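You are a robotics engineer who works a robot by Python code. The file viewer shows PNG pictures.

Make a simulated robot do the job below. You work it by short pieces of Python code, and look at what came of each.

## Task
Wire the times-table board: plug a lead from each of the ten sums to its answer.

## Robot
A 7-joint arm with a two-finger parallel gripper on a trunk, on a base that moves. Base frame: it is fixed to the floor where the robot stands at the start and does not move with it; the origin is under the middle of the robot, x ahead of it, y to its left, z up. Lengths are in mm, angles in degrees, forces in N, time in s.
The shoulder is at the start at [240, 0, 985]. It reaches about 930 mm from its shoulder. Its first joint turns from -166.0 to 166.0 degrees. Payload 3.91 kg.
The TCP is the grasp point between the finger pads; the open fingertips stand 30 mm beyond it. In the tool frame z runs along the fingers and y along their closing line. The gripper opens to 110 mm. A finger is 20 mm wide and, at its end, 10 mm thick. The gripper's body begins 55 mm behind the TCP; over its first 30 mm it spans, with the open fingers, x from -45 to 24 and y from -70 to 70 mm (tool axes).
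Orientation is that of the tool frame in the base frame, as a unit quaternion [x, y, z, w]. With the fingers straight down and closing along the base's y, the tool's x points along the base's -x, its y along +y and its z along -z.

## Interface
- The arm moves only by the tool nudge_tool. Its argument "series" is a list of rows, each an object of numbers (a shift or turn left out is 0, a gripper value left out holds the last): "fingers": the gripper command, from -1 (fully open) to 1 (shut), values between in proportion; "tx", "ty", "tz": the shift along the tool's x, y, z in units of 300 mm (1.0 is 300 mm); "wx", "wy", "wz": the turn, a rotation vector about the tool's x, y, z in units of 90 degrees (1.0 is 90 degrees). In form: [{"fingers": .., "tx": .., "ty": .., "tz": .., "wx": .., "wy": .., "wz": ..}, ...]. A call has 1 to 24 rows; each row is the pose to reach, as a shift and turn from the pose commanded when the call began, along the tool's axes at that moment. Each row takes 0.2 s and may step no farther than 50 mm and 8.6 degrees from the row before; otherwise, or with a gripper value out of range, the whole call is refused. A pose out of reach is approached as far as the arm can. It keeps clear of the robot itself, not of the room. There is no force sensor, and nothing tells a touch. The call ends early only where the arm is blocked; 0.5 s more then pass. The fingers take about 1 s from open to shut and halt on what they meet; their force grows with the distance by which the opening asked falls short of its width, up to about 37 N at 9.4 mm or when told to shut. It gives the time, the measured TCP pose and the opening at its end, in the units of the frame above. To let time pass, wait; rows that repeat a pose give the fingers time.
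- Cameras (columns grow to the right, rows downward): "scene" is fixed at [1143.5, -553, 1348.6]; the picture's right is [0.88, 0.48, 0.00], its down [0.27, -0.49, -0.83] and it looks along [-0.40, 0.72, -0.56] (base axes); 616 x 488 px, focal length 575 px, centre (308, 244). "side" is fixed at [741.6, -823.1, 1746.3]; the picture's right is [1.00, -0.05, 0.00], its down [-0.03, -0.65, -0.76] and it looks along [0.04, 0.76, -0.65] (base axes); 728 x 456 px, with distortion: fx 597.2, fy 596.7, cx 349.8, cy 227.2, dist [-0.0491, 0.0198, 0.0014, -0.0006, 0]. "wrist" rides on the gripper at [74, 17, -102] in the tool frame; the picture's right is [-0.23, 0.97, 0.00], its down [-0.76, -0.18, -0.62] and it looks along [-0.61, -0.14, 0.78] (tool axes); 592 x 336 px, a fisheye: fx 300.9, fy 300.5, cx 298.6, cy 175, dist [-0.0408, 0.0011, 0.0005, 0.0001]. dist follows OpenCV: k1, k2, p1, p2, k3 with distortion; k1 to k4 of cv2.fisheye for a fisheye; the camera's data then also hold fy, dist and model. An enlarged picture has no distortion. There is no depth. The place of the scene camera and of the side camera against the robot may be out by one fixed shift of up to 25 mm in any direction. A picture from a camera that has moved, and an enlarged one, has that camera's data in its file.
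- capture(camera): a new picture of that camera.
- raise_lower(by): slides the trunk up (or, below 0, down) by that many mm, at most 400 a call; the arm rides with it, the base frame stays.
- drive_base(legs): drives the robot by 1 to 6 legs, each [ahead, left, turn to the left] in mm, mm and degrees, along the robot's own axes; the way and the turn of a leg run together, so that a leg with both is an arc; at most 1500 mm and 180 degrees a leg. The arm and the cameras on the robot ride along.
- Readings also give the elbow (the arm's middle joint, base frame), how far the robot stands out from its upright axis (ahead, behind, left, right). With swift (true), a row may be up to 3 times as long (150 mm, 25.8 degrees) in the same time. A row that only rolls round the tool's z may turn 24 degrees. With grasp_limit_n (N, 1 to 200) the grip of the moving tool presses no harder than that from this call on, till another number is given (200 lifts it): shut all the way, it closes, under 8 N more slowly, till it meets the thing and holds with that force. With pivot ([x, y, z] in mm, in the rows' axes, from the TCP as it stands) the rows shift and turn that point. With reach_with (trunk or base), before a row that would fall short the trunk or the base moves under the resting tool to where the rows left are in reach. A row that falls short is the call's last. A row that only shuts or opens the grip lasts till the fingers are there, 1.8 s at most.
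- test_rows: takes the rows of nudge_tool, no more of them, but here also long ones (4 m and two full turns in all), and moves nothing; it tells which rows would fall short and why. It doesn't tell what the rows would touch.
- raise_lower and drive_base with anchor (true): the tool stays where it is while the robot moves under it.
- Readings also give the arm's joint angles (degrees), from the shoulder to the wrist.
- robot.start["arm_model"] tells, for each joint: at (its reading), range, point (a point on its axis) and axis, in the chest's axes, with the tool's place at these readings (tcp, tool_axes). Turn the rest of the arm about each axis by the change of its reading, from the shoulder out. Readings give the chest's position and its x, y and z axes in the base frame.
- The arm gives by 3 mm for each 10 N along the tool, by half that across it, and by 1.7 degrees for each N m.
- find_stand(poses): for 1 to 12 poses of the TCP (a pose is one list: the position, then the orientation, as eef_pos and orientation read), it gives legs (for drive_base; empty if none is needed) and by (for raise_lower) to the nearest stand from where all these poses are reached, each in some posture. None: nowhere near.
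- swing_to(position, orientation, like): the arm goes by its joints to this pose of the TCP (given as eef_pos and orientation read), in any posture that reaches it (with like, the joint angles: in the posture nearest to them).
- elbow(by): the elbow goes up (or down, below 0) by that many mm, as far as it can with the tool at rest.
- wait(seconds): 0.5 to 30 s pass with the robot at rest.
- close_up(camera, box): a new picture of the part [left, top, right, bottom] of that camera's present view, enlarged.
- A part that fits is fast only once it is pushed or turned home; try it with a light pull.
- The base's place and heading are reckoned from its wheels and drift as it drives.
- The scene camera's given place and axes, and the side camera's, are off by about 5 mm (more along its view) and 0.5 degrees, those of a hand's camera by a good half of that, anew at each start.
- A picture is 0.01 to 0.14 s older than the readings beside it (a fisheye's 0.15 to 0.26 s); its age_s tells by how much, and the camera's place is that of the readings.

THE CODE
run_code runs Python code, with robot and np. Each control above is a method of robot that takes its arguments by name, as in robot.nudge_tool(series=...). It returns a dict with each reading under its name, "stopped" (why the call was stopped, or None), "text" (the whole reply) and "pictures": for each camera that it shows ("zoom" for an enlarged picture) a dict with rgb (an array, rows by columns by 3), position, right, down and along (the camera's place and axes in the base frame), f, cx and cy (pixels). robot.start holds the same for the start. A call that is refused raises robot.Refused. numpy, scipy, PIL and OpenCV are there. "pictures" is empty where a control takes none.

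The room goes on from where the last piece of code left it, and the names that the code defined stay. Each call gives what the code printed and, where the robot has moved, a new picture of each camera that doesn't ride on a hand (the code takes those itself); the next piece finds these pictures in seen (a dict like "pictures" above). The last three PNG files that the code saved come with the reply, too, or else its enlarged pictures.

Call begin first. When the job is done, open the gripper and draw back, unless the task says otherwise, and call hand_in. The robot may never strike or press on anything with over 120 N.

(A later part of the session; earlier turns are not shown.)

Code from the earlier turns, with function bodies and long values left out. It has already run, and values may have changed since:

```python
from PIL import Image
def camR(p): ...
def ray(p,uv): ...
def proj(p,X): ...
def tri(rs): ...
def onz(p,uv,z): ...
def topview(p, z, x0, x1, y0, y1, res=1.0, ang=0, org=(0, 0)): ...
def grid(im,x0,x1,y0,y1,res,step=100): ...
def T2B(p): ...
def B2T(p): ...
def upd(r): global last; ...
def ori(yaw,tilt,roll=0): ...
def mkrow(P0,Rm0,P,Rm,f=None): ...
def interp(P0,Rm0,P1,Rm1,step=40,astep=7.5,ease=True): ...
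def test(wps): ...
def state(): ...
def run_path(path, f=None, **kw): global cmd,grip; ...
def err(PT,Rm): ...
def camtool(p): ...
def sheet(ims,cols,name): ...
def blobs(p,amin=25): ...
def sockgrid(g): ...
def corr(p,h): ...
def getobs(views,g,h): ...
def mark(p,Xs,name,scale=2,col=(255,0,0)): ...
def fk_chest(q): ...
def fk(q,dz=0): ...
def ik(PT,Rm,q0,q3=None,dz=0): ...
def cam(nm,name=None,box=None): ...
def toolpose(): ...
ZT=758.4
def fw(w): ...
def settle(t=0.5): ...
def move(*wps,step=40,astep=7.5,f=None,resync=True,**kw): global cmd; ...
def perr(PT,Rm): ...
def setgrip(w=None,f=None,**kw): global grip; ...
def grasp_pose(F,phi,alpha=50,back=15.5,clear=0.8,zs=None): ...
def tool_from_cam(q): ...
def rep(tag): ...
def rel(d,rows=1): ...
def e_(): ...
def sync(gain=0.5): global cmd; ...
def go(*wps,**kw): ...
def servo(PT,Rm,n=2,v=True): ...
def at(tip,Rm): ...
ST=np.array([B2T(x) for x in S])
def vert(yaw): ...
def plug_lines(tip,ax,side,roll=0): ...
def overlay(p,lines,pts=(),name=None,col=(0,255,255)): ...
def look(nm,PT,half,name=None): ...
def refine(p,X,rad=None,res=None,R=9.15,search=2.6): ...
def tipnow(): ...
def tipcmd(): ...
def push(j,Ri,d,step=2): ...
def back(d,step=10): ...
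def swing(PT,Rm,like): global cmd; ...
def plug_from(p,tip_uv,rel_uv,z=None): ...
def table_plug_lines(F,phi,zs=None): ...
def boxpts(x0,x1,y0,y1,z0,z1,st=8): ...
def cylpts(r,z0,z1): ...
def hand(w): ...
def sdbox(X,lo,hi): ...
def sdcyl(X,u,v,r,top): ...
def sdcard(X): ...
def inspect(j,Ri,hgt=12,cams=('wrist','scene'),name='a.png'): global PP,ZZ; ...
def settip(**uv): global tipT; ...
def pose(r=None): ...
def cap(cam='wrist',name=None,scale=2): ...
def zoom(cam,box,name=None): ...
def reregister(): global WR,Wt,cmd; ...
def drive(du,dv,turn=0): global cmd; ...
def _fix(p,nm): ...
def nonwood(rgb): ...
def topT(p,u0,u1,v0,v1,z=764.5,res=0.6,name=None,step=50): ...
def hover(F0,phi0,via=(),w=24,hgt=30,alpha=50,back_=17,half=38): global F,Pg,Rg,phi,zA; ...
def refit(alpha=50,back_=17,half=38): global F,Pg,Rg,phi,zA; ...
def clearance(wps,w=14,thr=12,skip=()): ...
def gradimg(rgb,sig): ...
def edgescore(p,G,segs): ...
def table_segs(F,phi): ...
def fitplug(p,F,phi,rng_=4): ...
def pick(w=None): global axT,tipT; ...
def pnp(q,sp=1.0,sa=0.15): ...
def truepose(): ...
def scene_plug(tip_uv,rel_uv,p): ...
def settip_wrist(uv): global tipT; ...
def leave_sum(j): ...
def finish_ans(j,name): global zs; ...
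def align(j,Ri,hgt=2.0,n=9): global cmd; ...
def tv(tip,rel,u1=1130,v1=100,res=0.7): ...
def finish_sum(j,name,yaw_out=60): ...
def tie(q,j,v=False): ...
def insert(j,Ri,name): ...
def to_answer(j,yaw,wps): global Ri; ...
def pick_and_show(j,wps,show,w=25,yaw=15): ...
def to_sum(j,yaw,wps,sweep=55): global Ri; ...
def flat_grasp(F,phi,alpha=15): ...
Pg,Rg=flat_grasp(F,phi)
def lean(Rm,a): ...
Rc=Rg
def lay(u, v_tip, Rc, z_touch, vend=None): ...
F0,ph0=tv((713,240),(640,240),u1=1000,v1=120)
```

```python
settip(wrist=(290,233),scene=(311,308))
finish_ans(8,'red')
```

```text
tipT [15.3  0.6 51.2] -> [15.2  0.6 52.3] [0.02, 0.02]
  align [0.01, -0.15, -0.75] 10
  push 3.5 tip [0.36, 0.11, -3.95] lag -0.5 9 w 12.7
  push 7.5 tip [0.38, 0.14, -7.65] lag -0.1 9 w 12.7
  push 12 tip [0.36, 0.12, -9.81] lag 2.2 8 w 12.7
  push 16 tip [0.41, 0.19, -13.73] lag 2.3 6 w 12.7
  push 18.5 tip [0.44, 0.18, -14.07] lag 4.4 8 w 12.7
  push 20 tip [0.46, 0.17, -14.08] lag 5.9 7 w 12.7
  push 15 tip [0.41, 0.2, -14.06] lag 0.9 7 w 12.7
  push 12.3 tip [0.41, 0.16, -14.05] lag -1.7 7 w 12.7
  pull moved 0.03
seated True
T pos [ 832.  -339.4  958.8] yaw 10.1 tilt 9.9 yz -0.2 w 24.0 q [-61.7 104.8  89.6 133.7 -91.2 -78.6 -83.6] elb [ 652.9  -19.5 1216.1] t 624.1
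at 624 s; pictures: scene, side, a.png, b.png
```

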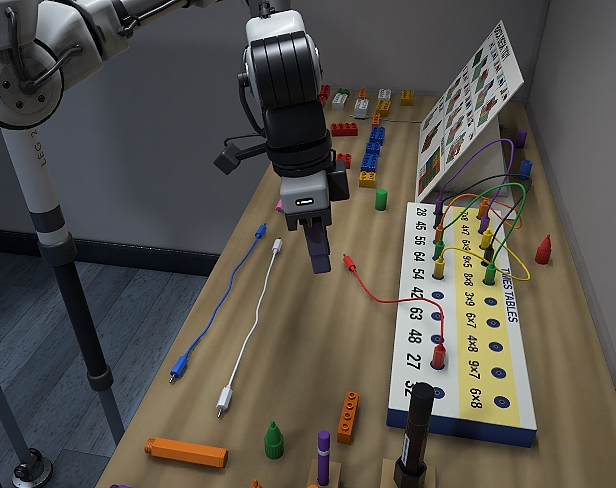

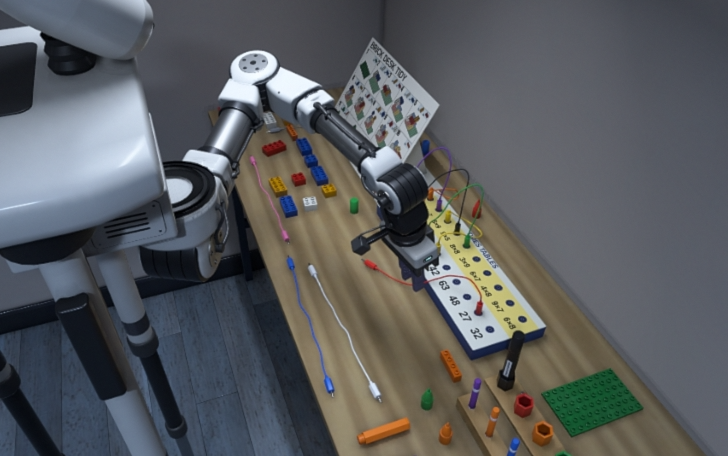

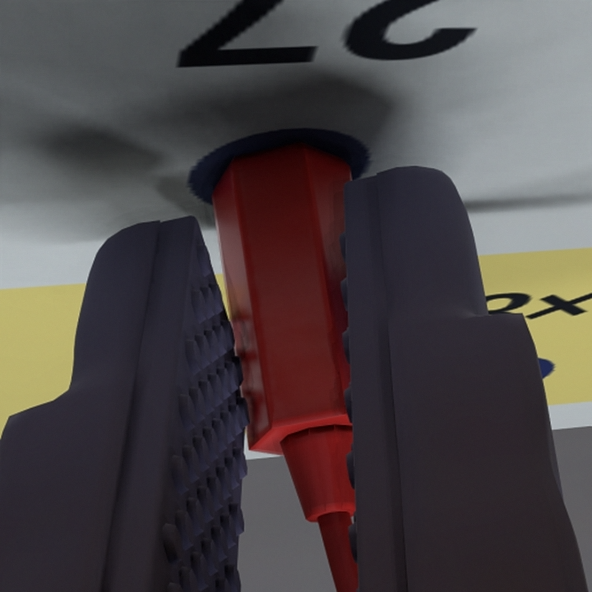

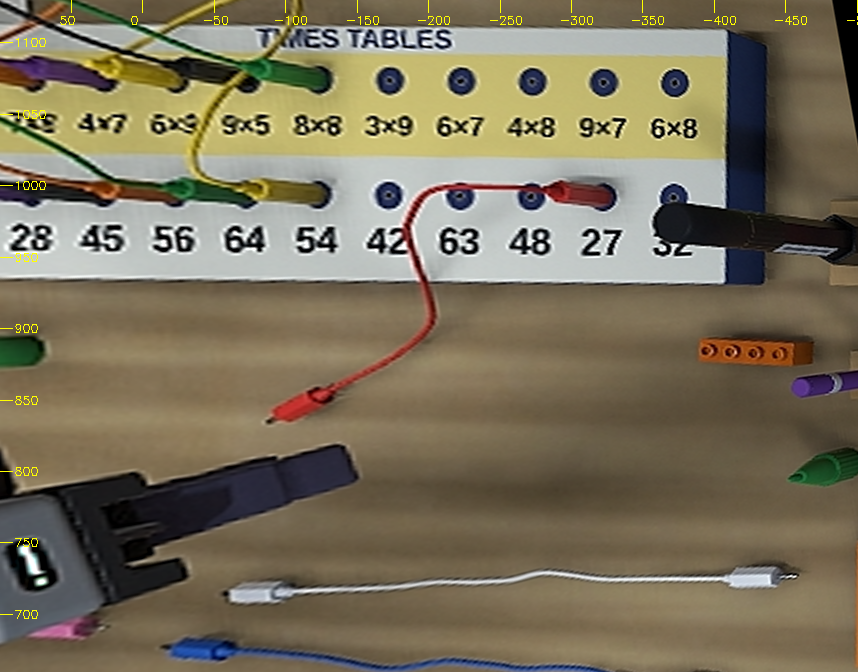

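```python
F0,ph0=tv((267,422),(333,391))
hover(F0,ph0,via=[([840,-230,950],ori(-35,-20))],w=28,alpha=48)
```

```text
tv [840.6 -99.6] 115.2 51.0
  clearance {('fing', 'table'): (1.3, 0.96)} | reach: every row is in reach
  servo [0.01, 1.2, -0.23] [-0.4, 0.12, 0.31] 3
T pos [ 857.7 -129.   817. ] yaw -65.0 tilt -48.1 yz -0.2 w 27.9 q [ -48.9   99.2  124.5  103.7  -81.9 -101.7   10.7] elb [ 713.   -57.2 1164. ] t 629.9
  fit F [ 840.5 -101.3] phi 117.3 score 0.88
  edge F [ 841.1 -100.9] phi 114.3
at 630 s; pictures: scene, side, a.png
```

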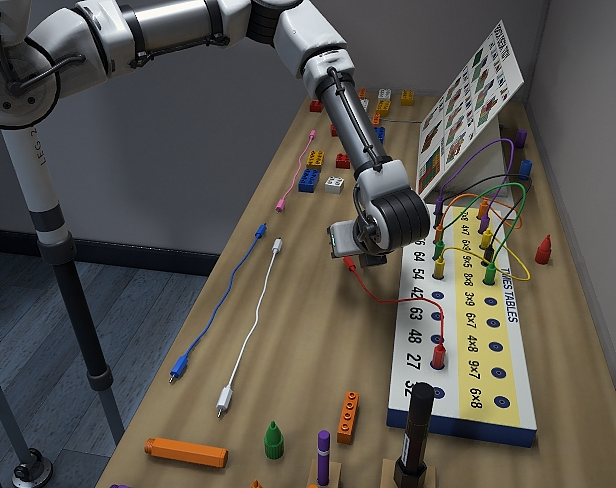

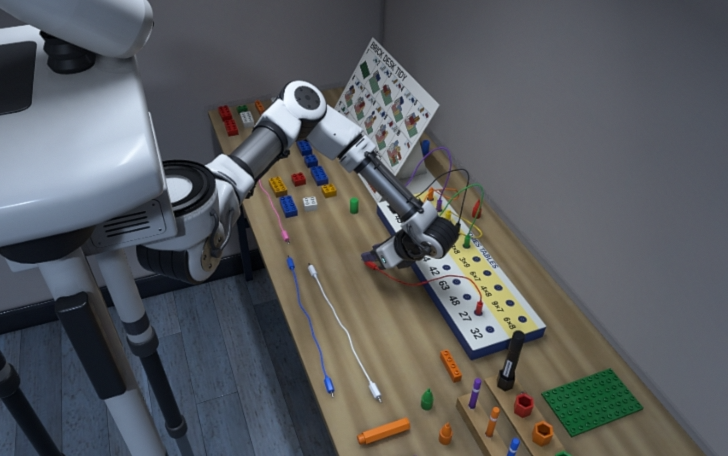

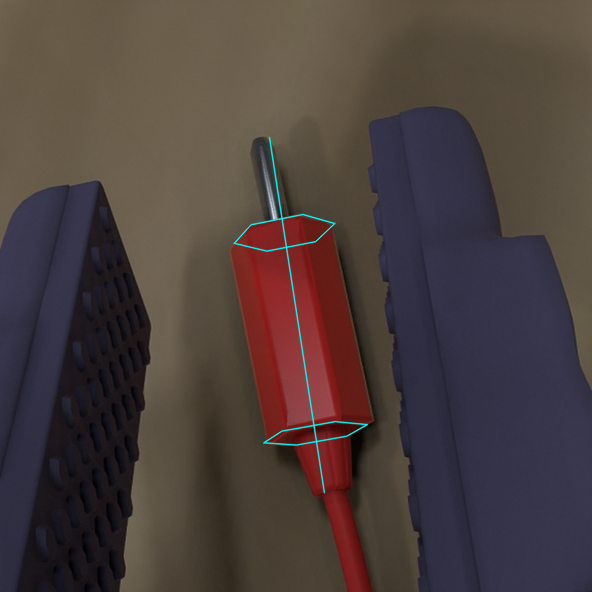

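```python
F=np.array([840.5,-101.3,ZT+6.1]); phi=117; Pg,Rg=grasp_pose(F,phi,48,back=17)
go((Pg+[0,0,20],Rg),step=8); settle(); sync(0.5)
pick(25); Image.open('a.png').save('c.png')
Ri=vert(20)
wps=[at(F+[-6,12,25],Rg),at([850,-130,850],ori(-55,-20)),at([880,-180,900],ori(-35,15)),at([960,-215,930],vert(-5)),at([1040,-218,900],vert(15)),at(ST[15]+[-3,-2,45],Ri)]
if clearance(wps+[at(ST[15]+[0,0,-14],Ri)],thr=25,skip=('table',)):
    go(wps[0],step=10); go(*wps[1:],step=25,astep=6); settle(); sync(0.9)
    go(at(ST[15]+[0,0,14],Ri),step=12); settle(); sync(0.5); state(); inspect(15,Ri)
```

```text
picked w 12.9 pose err [-0.7 -0.9  0.1] 2 shift 0.0 tipT [15.   0.8 49.9] ax [0.669, 0.006, 0.744]
  clearance {('body', 'board'): (23.3, 0.0), ('box', 'board'): (23.4, 0.0), ('fing', 'board'): (4.2, 0.98), ('fing', 'plug14'): (22.6, 0.98)} | reach: every row is in reach
T pos [1047.9 -218.5  856.7] yaw 20.1 tilt 41.8 yz -0.2 w 12.8 q [-60.8  80.8  99.6 108.4 -37.  -71.8 -78.9] elb [ 662.   -14.3 1055.6] t 645.0
   wrist pred tip [290.1, 235.4] px/mm 8.6
   scene pred tip [298.9, 304.6] px/mm 7.2
  pred tip rel [-0.52, -1.14, 14.07] 8
at 645 s; pictures: scene, side, c.png, a.png, b.png
```

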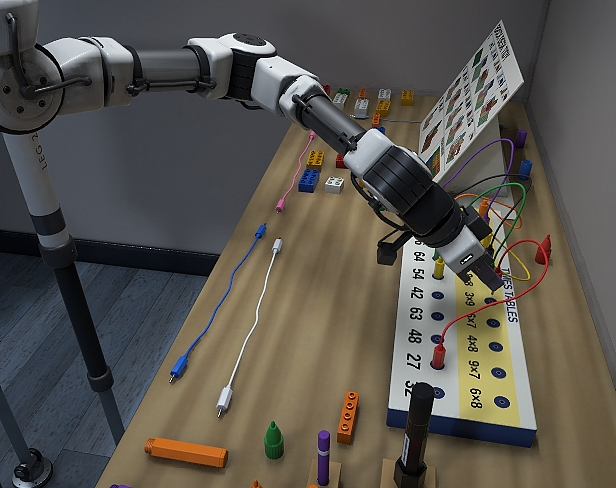

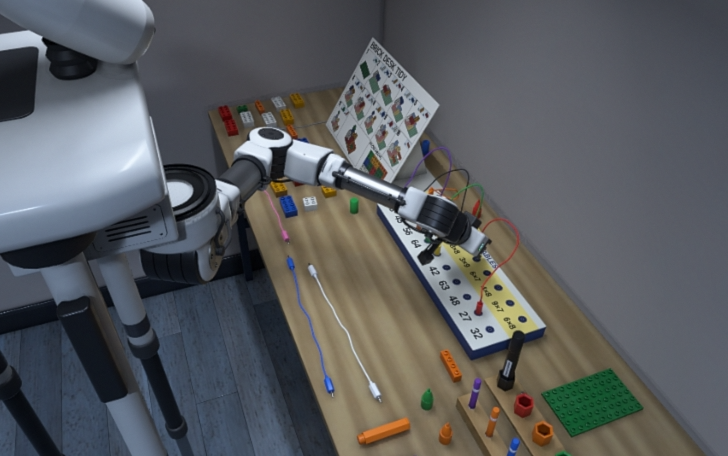

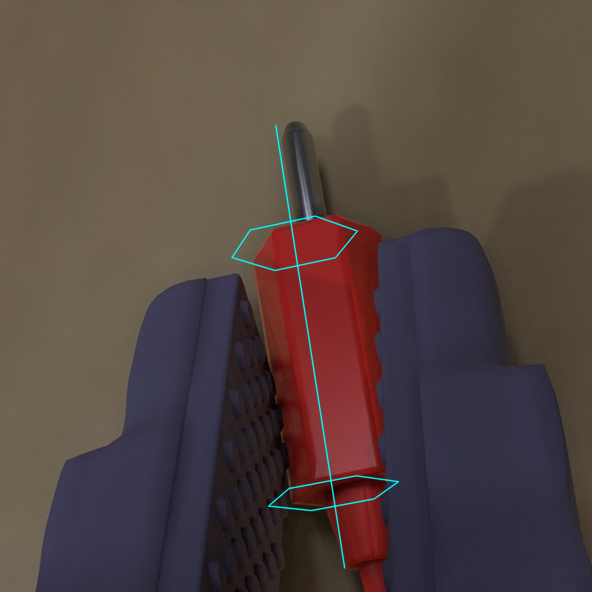

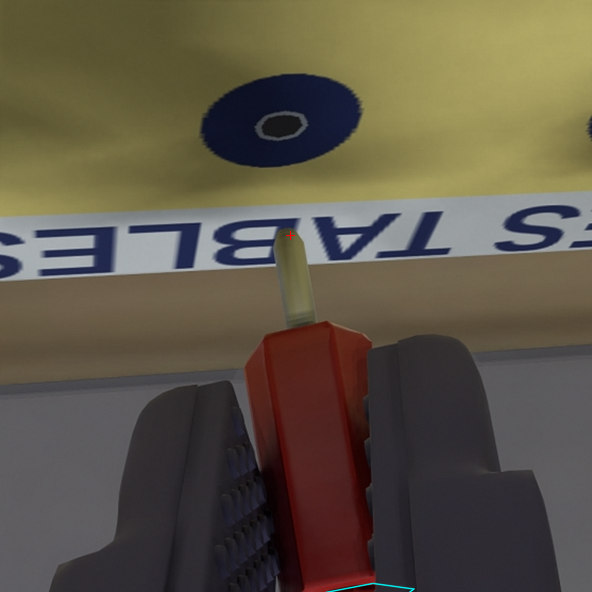

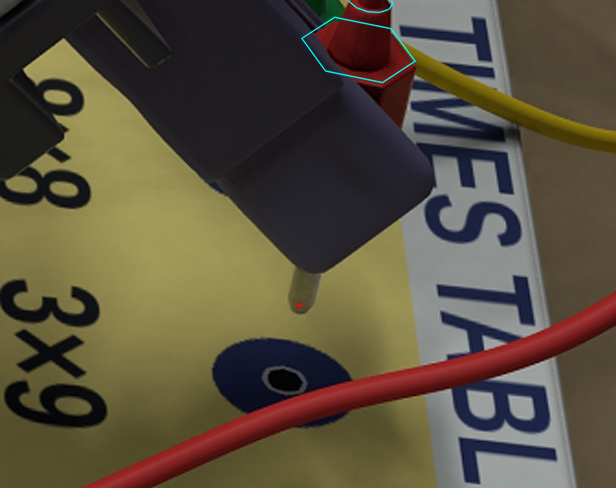

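```python
settip(wrist=(288,230),scene=(300,311))
ok=insert(15,Ri,'red'); print('seated',ok)
look('wrist',ST[15]+[0,0,15],28,'a.png')
if ok:
    setgrip(24); back(45); P=B2T(cmd[0]); go((P+[-50,-12,30],cmd[1]),([880,-250,950],ori(10,25)),([830,-250,980],ori(0,5)),step=25); settle(); sync(0.8); state()
    look('scene',[1050,-260,850],180,'b.png'); look('side',[1050,-260,850],200,'c.png')
```

```text
tipT [15.   0.6 49.9] -> [15.4  0.4 50.7] [0.06, 0.06]
  align [-1.37, 0.14, -1.3] 9
  align [-1.35, 0.14, -0.28] 10
  align [-0.33, 0.31, -0.35] 9
  push 3.5 tip [0.34, 0.21, -3.54] lag -0.0 9 w 12.8
  push 7.5 tip [0.35, 0.19, -7.3] lag 0.2 9 w 12.8
  push 12 tip [0.39, 0.23, -9.05] lag 2.9 10 w 12.8
  push 16 tip [0.39, 0.23, -10.14] lag 5.9 10 w 12.8
  push 18.5 tip [0.45, 0.21, -13.26] lag 5.2 10 w 12.8
  push 20 tip [0.45, 0.23, -14.09] lag 5.9 10 w 12.8
  push 21.5 tip [0.49, 0.26, -14.09] lag 7.4 11 w 12.8
  push 15 tip [0.43, 0.19, -14.09] lag 0.9 9 w 12.8
  push 12.3 tip [0.37, 0.2, -14.02] lag -1.7 10 w 12.8
  pull moved 0.08
seated True
T pos [ 834.4 -250.9  979.4] yaw -0.1 tilt 5.4 yz 0.2 w 24.0 q [-74.1  92.2  80.4 129.7 -93.4 -93.2 -56.5] elb [ 586.3   29.6 1141.3] t 665.7
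at 666 s; pictures: scene, side, a.png, b.png, c.png
```

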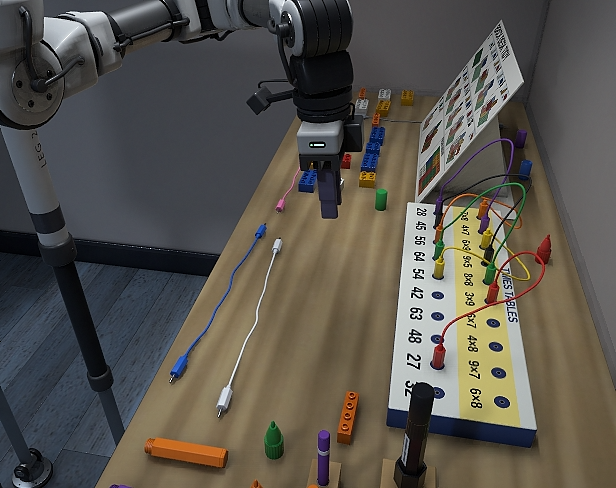

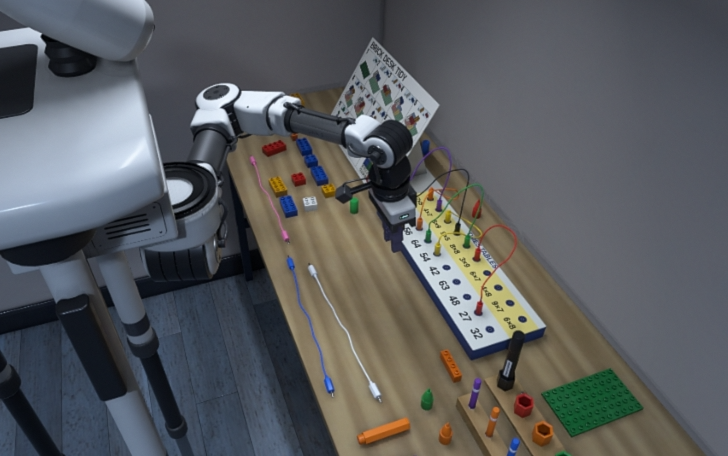

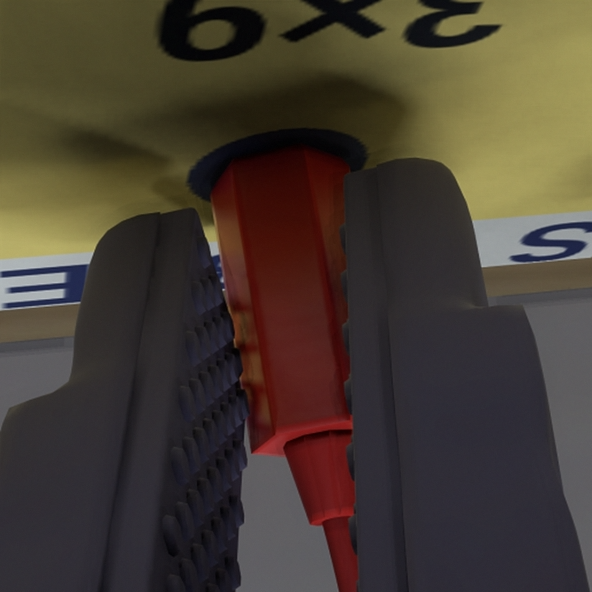

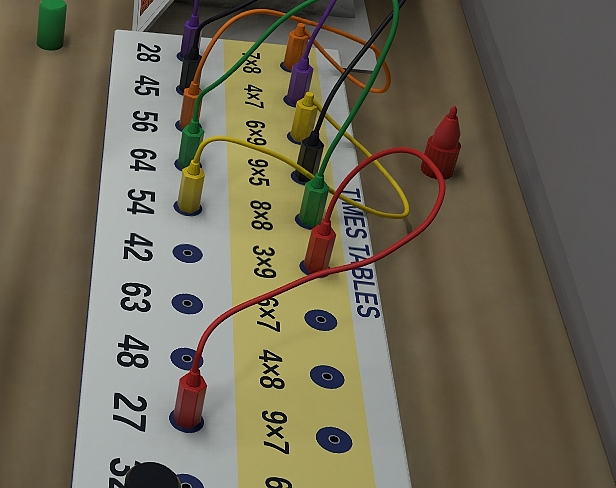

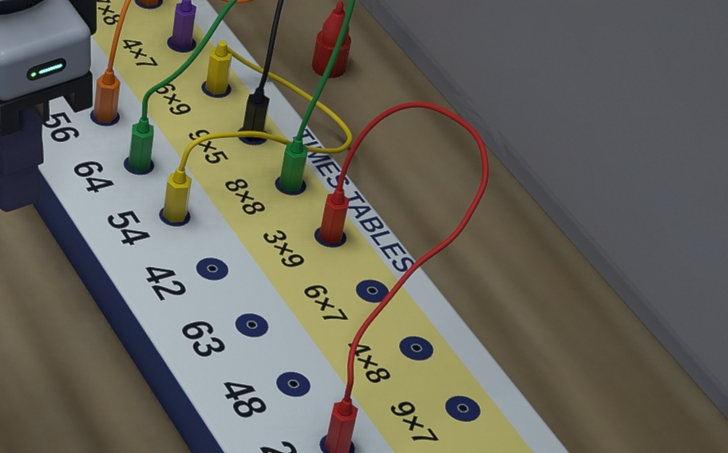

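```python
hover([714.5,-72],92,via=[([770,-160,950],ori(-40,-20))],w=28)
```

```text
clearance {('fing', 'table'): (1.3, 0.96)} | reach: every row is in reach
  servo [0.34, 0.89, -0.07] [0.07, 0.17, -0.03] 0
T pos [ 715.9 -106.9  818. ] yaw -88.0 tilt -50.0 yz -0.2 w 27.9 q [ -64.9  102.5  132.   138.5  -56.9 -103.     8.3] elb [ 628.8    3.6 1174.6] t 670.9
  fit F [718.5 -71.6] phi 92.0 score 0.75
  edge F [719.1 -71.9] phi 91.0
at 671 s; pictures: scene, side, a.png
```

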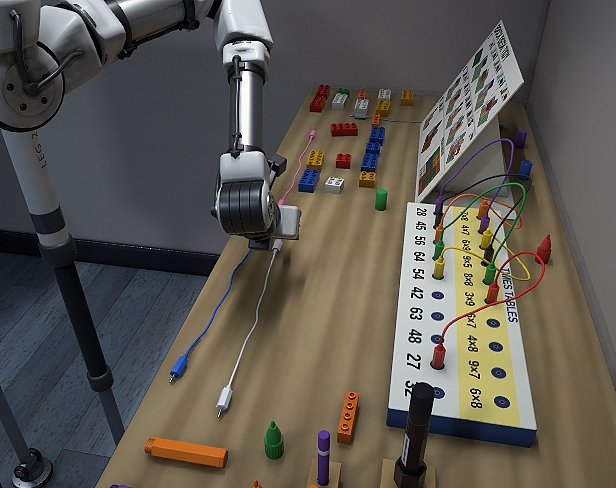

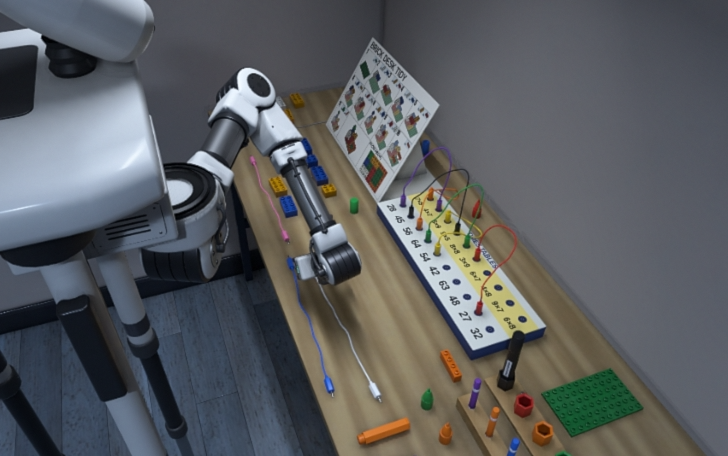

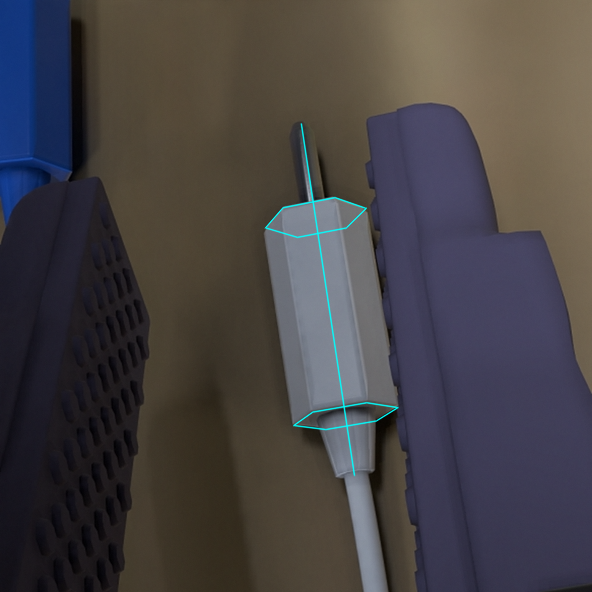

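```python
go((Pg+[0,0,20],Rg),step=8); settle(); sync(0.5)
pick(25); Image.open('a.png').save('c.png')
to_answer(5,-25,[at([790,-20,835],ori(-88,-30)),at([840,-40,865],ori(-68,10)),at([890,-140,870],vert(-35))])
```

```text
picked w 12.6 pose err [0.7 1.2 0.2] 0 shift 3.0 tipT [14.9  0.6 51.9] ax [0.641, -0.002, 0.768]
  clearance {('fing', 'board'): (6.2, 0.98), ('fing', 'plug4'): (14.4, 0.98)} | reach: every row is in reach
T pos [ 971.4 -202.   860. ] yaw -24.7 tilt 39.6 yz -0.3 w 12.5 q [-81.4  81.5 100.6 115.9 -67.4 -45.7 -16.6] elb [ 543.1   40.3 1060.9] t 686.3
   wrist pred tip [291.2, 238.3] px/mm 8.7
   scene pred tip [299.5, 304.8] px/mm 7.2
  pred tip rel [-1.04, -0.74, 14.17] 6
at 686 s; pictures: scene, side, c.png, a.png, b.png
```

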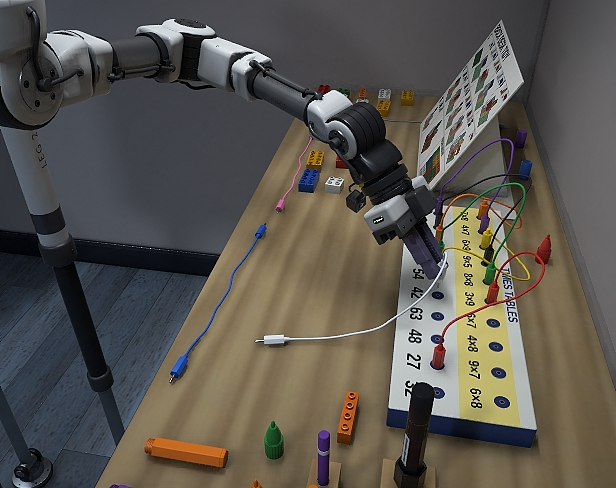

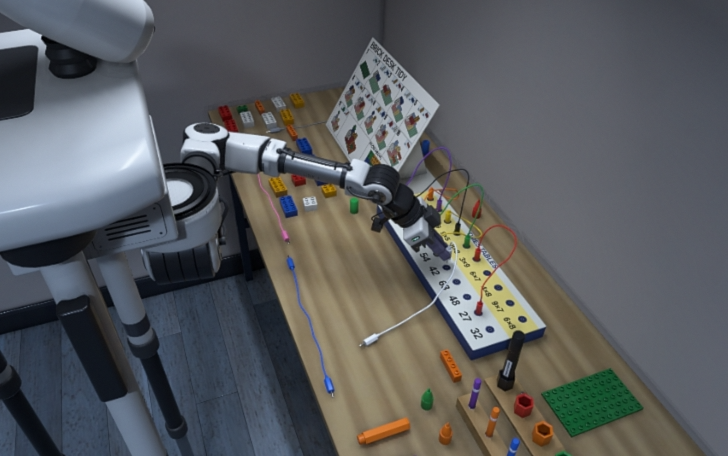

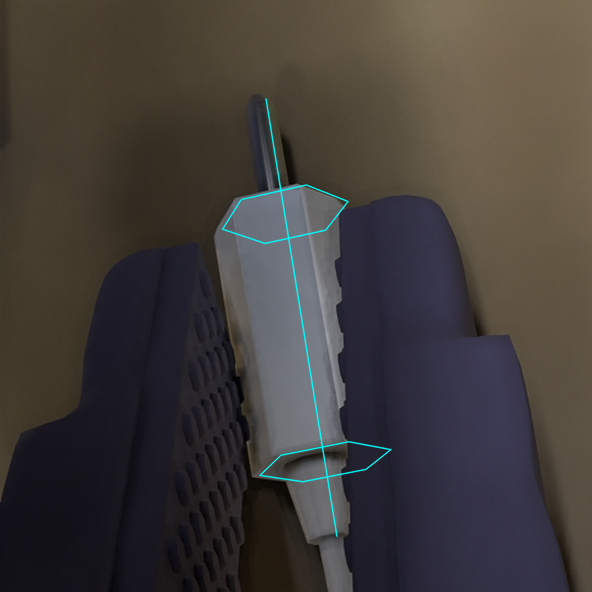

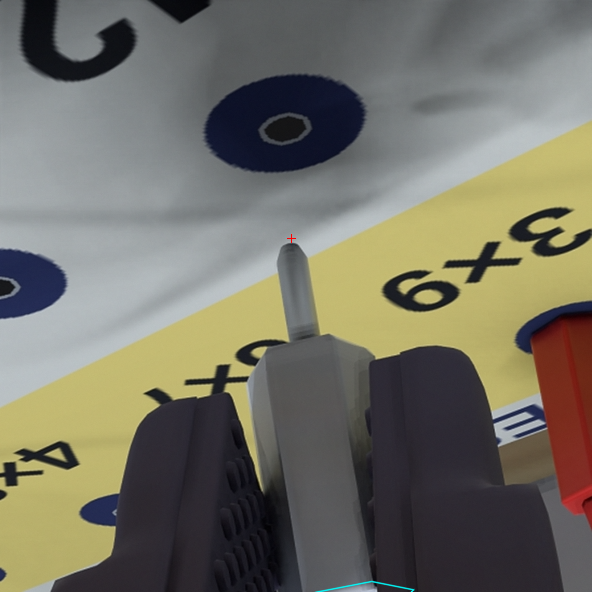

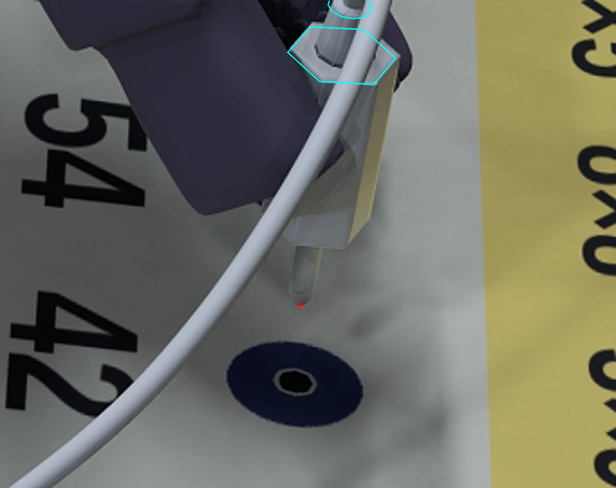

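```python
settip(wrist=(290,245),scene=(300,303))
finish_ans(5,'white')
```

```text
tipT [14.9  0.6 51.9] -> [14.4  0.3 51.6] [0.05, 0.05]
  align [-0.93, -1.01, -0.24] 7
  align [0.03, -0.8, -0.16] 7
  align [-0.12, 0.23, -0.26] 7
  push 3.5 tip [0.15, -0.07, -2.67] lag 0.8 7 w 12.5
  push 7.5 tip [0.25, -0.13, -6.37] lag 1.1 6 w 12.5
  push 12 tip [0.21, -0.12, -8.64] lag 3.4 6 w 12.5
  push 16 tip [0.35, -0.18, -10.13] lag 5.9 6 w 12.5
  push 18.5 tip [0.36, -0.17, -13.37] lag 5.1 6 w 12.5
  push 20 tip [0.4, -0.18, -14.17] lag 5.8 5 w 12.5
  push 21.5 tip [0.45, -0.18, -14.19] lag 7.3 5 w 12.5
  push 15 tip [0.17, -0.13, -14.1] lag 0.9 5 w 12.5
  push 12.4 tip [0.31, -0.17, -14.11] lag -1.7 6 w 12.5
  pull moved 0.08
seated True
T pos [ 831.1 -156.7  959.6] yaw 10.0 tilt 10.0 yz -0.0 w 23.6 q [-88.7 103.3  89.3 129.3 -92.9 -75.7 -52.1] elb [ 500.9   42.1 1204.4] t 707.2
at 707 s; pictures: scene, side, a.png, b.png
```

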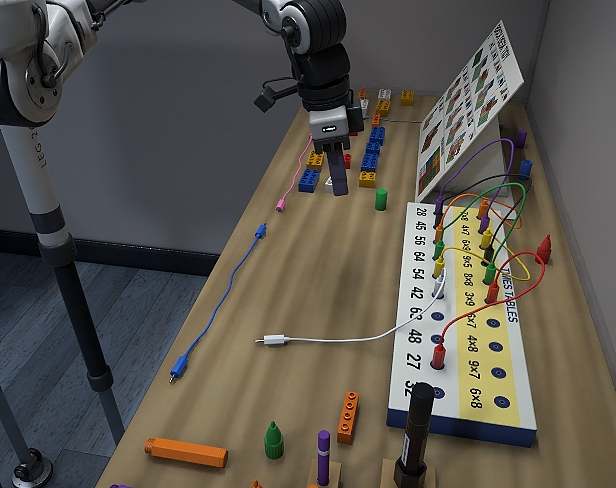

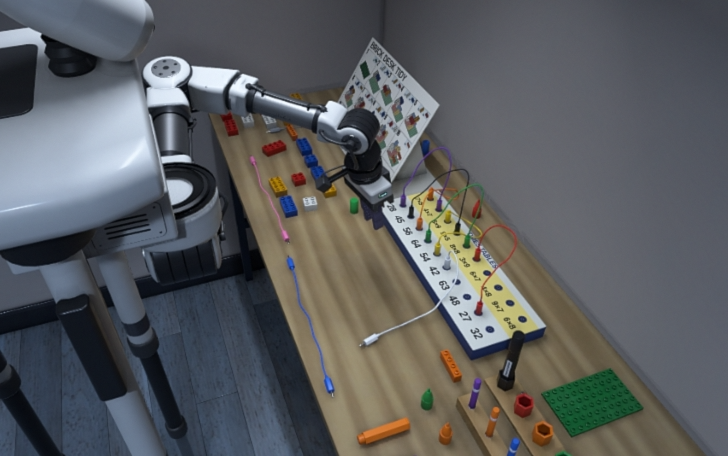

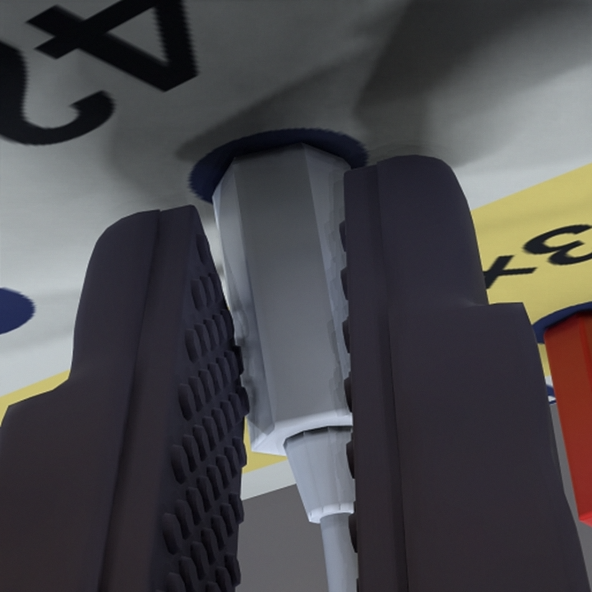

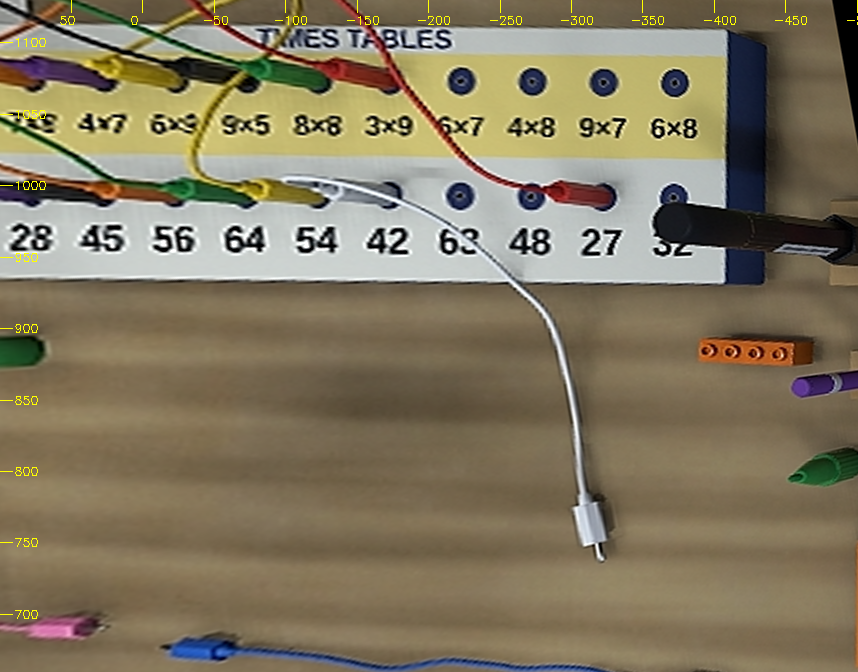

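```python
F0,ph0=tv((602,561),(585,494))
hover(F0,ph0,via=[([790,-270,930],ori(15,-25))],w=28)
```

```text
tv [ 750.9 -318. ] -165.8 48.4
  clearance {('fing', 'table'): (1.3, 0.95)} | reach: every row is in reach
  servo [-0.42, 3.79, 0.75] [0.08, -0.05, -0.26] 0
T pos [ 784.4 -309.   816.4] yaw 14.3 tilt -50.0 yz 0.1 w 27.8 q [ -54.5   84.5  111.2  100.5 -124.   -95.8  -58.3] elb [ 691.5  -35.2 1077.4] t 711.4
  fit F [ 752.1 -317.9] phi -165.8 score 0.91
  edge F [ 752.2 -318. ] phi -165.3
at 711 s; pictures: scene, side, a.png
```

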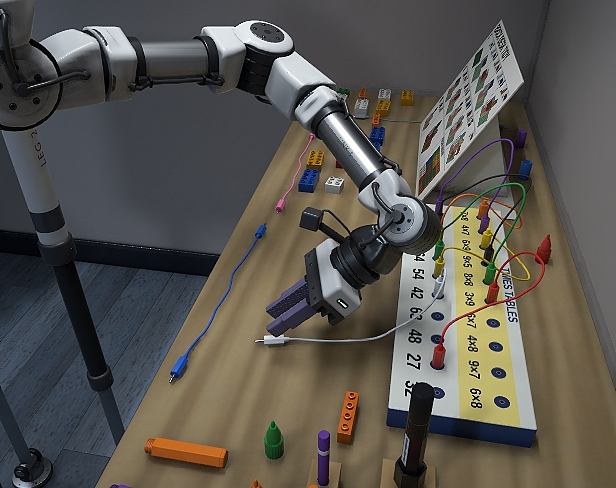

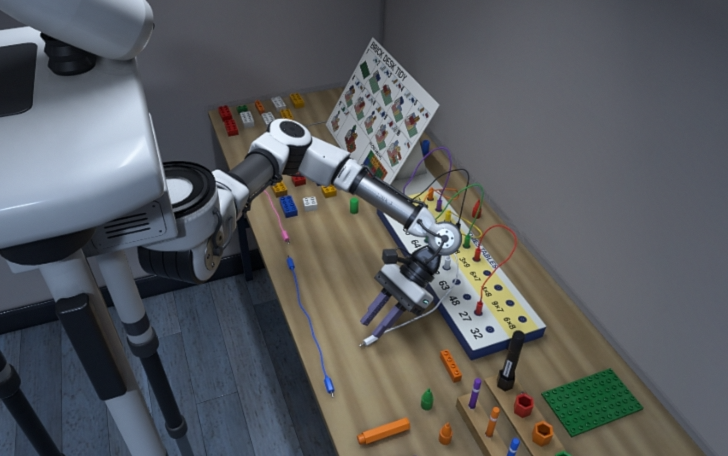

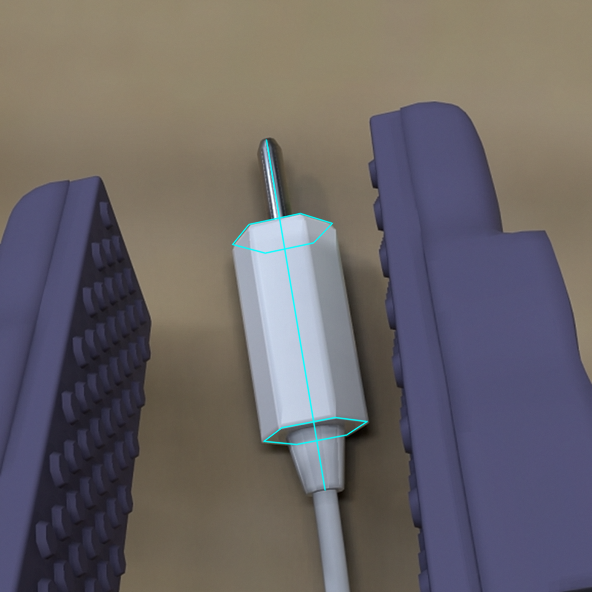

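```python
pick_and_show(7,[at([800,-320,850],ori(15,-20)),at([870,-320,865],ori(12,15))],[935,-310,850],yaw=10)
```

```text
picked w 12.9 pose err [ 0.1 -0.6 -0.3] 0 shift 2.0 tipT [15.6  0.7 51.6] ax [0.643, 0.002, 0.766]
  clearance {} | reach: every row is in reach
T pos [ 914.5 -316.   898.9] yaw 10.2 tilt 40.3 yz -0.4 w 12.8 q [ -58.8  103.   108.2  135.6  -43.3  -70.8 -102.2] elb [ 668.2  -22.2 1192.4] t 722.5
   wrist pred tip [289.6, 237.5] px/mm 8.6
   scene pred tip [303.7, 305.7] px/mm 7.3
  pred tip rel [-56.32, -7.93, 54.6] 9
at 722 s; pictures: scene, side, c.png, a.png, b.png
```

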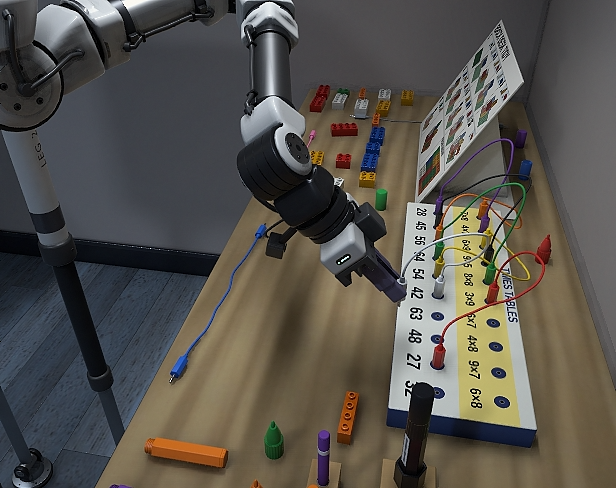

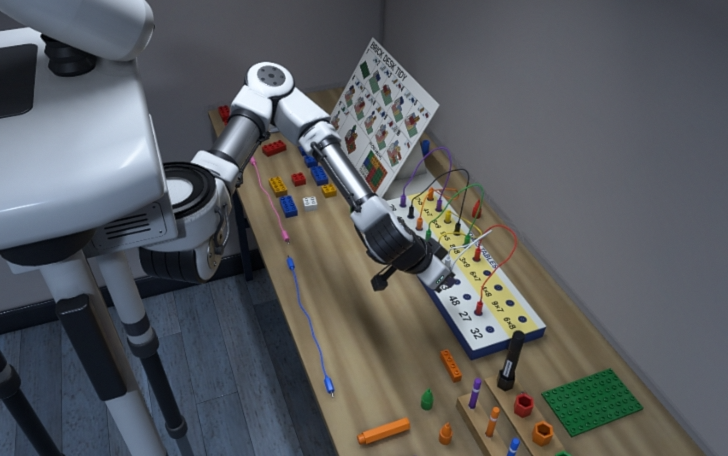

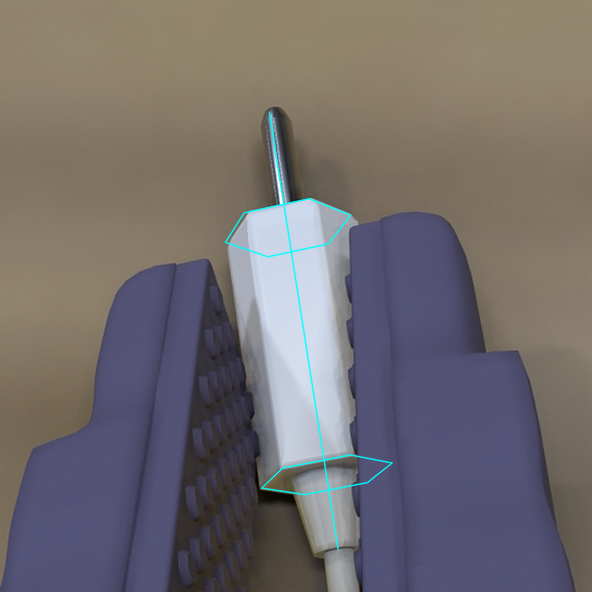

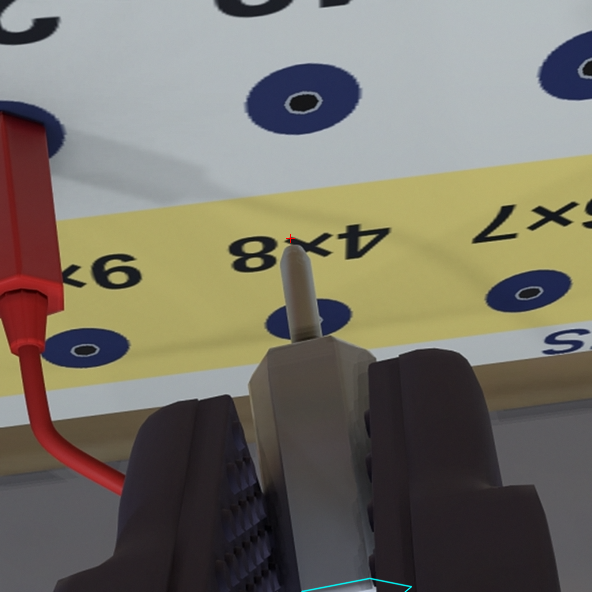

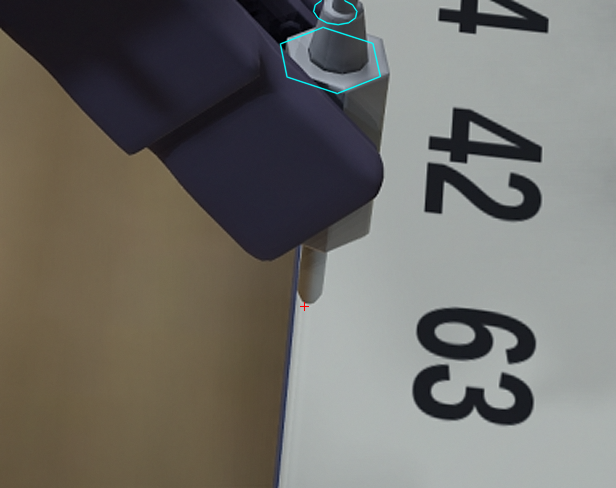

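```python
settip(wrist=(293,246),scene=(309,301))
to_sum(16,90,[at([950,-320,945],vert(25)),at([1020,-335,965],vert(60)),at([1066,-345,940],vert(90))],sweep=85)
```

```text
tipT [15.6  0.6 51.6] -> [14.6  0.7 51.5] [0.01, 0.01]
  clearance {('fing', 'board'): (5.2, 0.97)} | reach: every row is in reach
T pos [1066.8 -278.5  848.2] yaw 89.9 tilt 39.9 yz -0.1 w 12.8 q [ -22.4   94.9  116.1   69.5  -76.6  -96.8 -137.7] elb [ 795.8 -202.9 1135.2] t 732.3
   wrist pred tip [292.4, 239.7] px/mm 8.6
  pred tip rel [0.08, 1.84, 4.62] 5
at 732 s; pictures: scene, side, b.png, a.png, c.png
```

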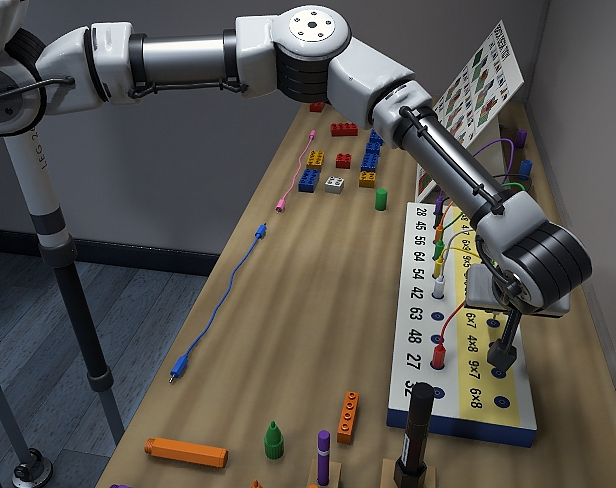

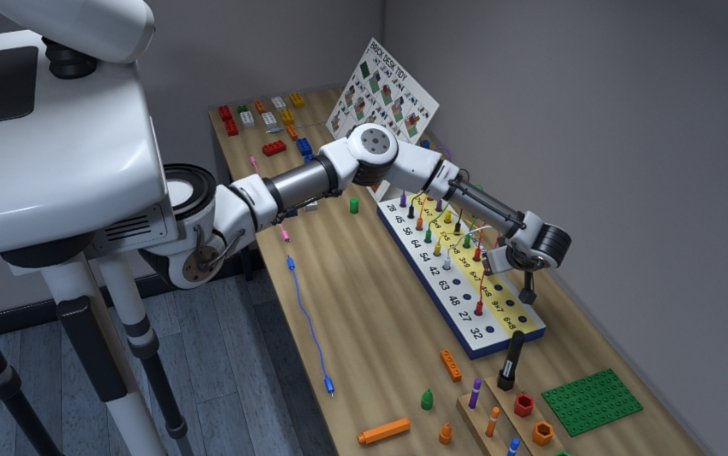

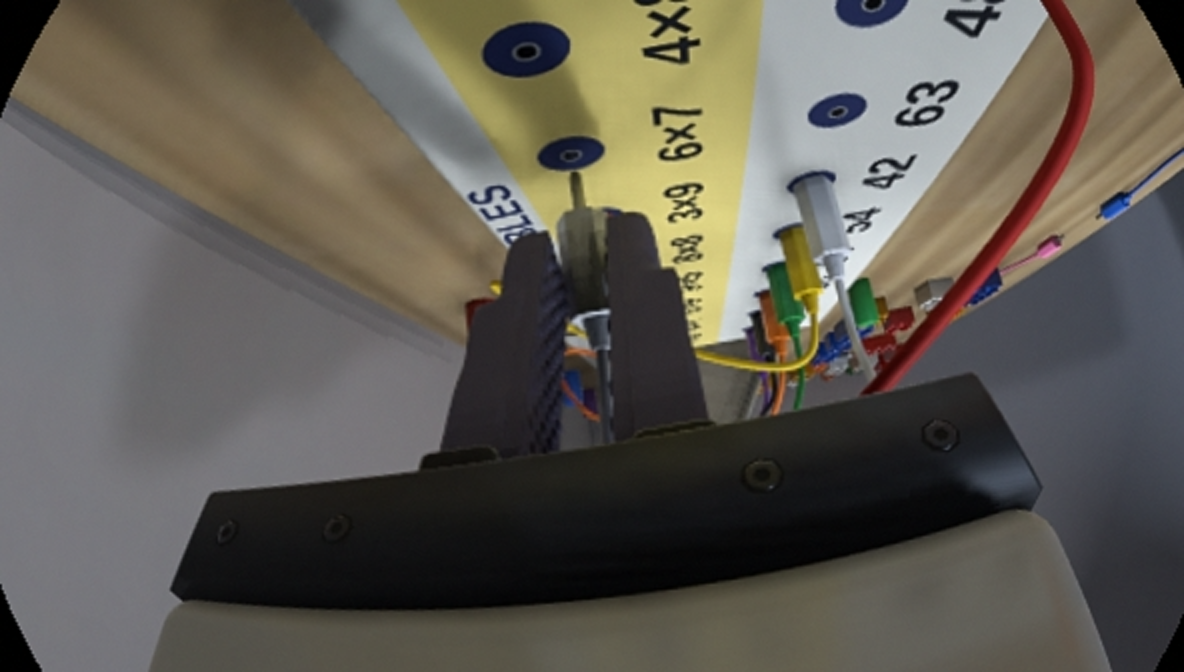

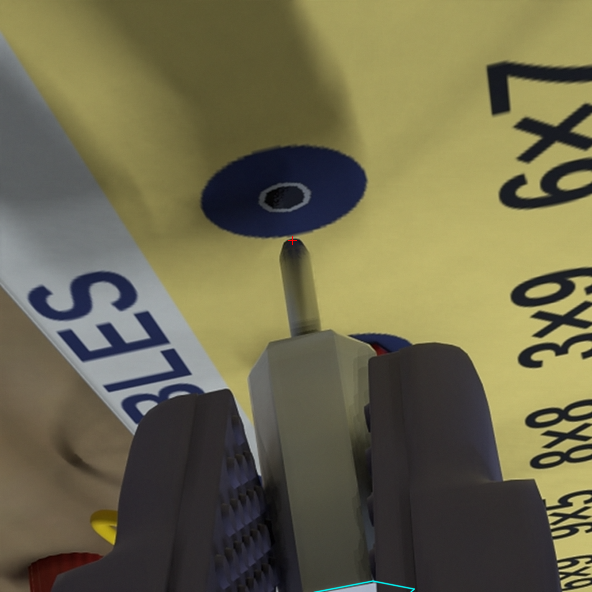

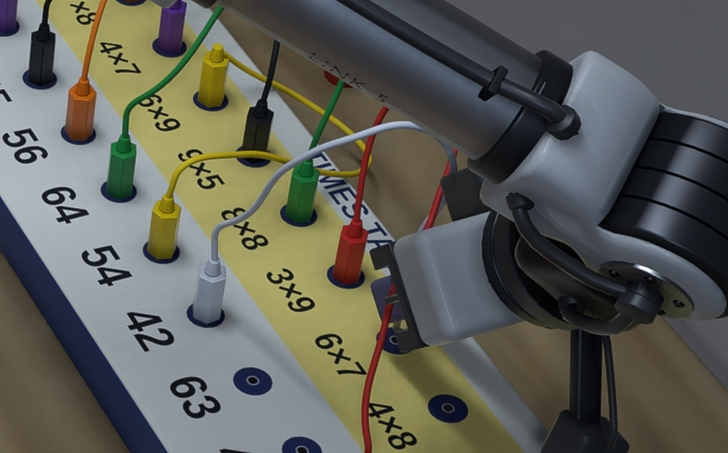

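```python
def finish_sum(j,name,yaw_out=60):
    ok=insert(j,Ri,name); print('seated',ok)
    look('wrist',ST[j]+[0,0,15],28,'a.png')
    if ok:
        setgrip(24); back(40); P=B2T(cmd[0])
        wps=[(P+[0,-45,35],cmd[1]),(P+[0,-65,130],cmd[1]),([980,max(P[1]-70,-400),1030],ori(yaw_out,20)),([850,max(P[1]-50,-330),1010],ori(15,5))]
        if clearance(wps,w=24,thr=20,skip=('plug%d'%j,)): go(wps[0],step=12); go(*wps[1:],step=30); settle(); sync(0.8); state()
        look('scene',[1030,ST[j,1]+30,850],180,'b.png')
    return ok
finish_sum(16,'white')
```

```text
align [0.32, 0.05, -0.04] 5
  push 3.5 tip [-0.13, 0.08, -3.4] lag 0.1 6 w 12.8
  push 7.5 tip [-0.06, -0.02, -7.05] lag 0.5 6 w 12.8
  push 12 tip [-0.07, 0.02, -9.18] lag 2.8 6 w 12.8
  push 16 tip [-0.05, -0.05, -13.61] lag 2.4 5 w 12.8
  push 18.5 tip [-0.16, 0.22, -14.1] lag 4.4 4 w 12.8
  push 20 tip [-0.16, 0.25, -14.13] lag 5.9 4 w 12.8
  push 15 tip [-0.11, -0.0, -14.0] lag 1.0 5 w 12.8
  push 12.3 tip [-0.11, -0.08, -13.99] lag -1.7 5 w 12.8
  pull moved 0.14
seated True
  clearance {} | reach: every row is in reach
T pos [ 850.7 -329.7 1007.9] yaw 15.3 tilt 5.0 yz -0.3 w 23.7 q [ -61.3  102.8   81.7  125.8 -100.3  -88.1  -81.5] elb [ 652.9  -15.9 1206.8] t 751.6
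at 752 s; pictures: scene, side, a.png, b.png
```

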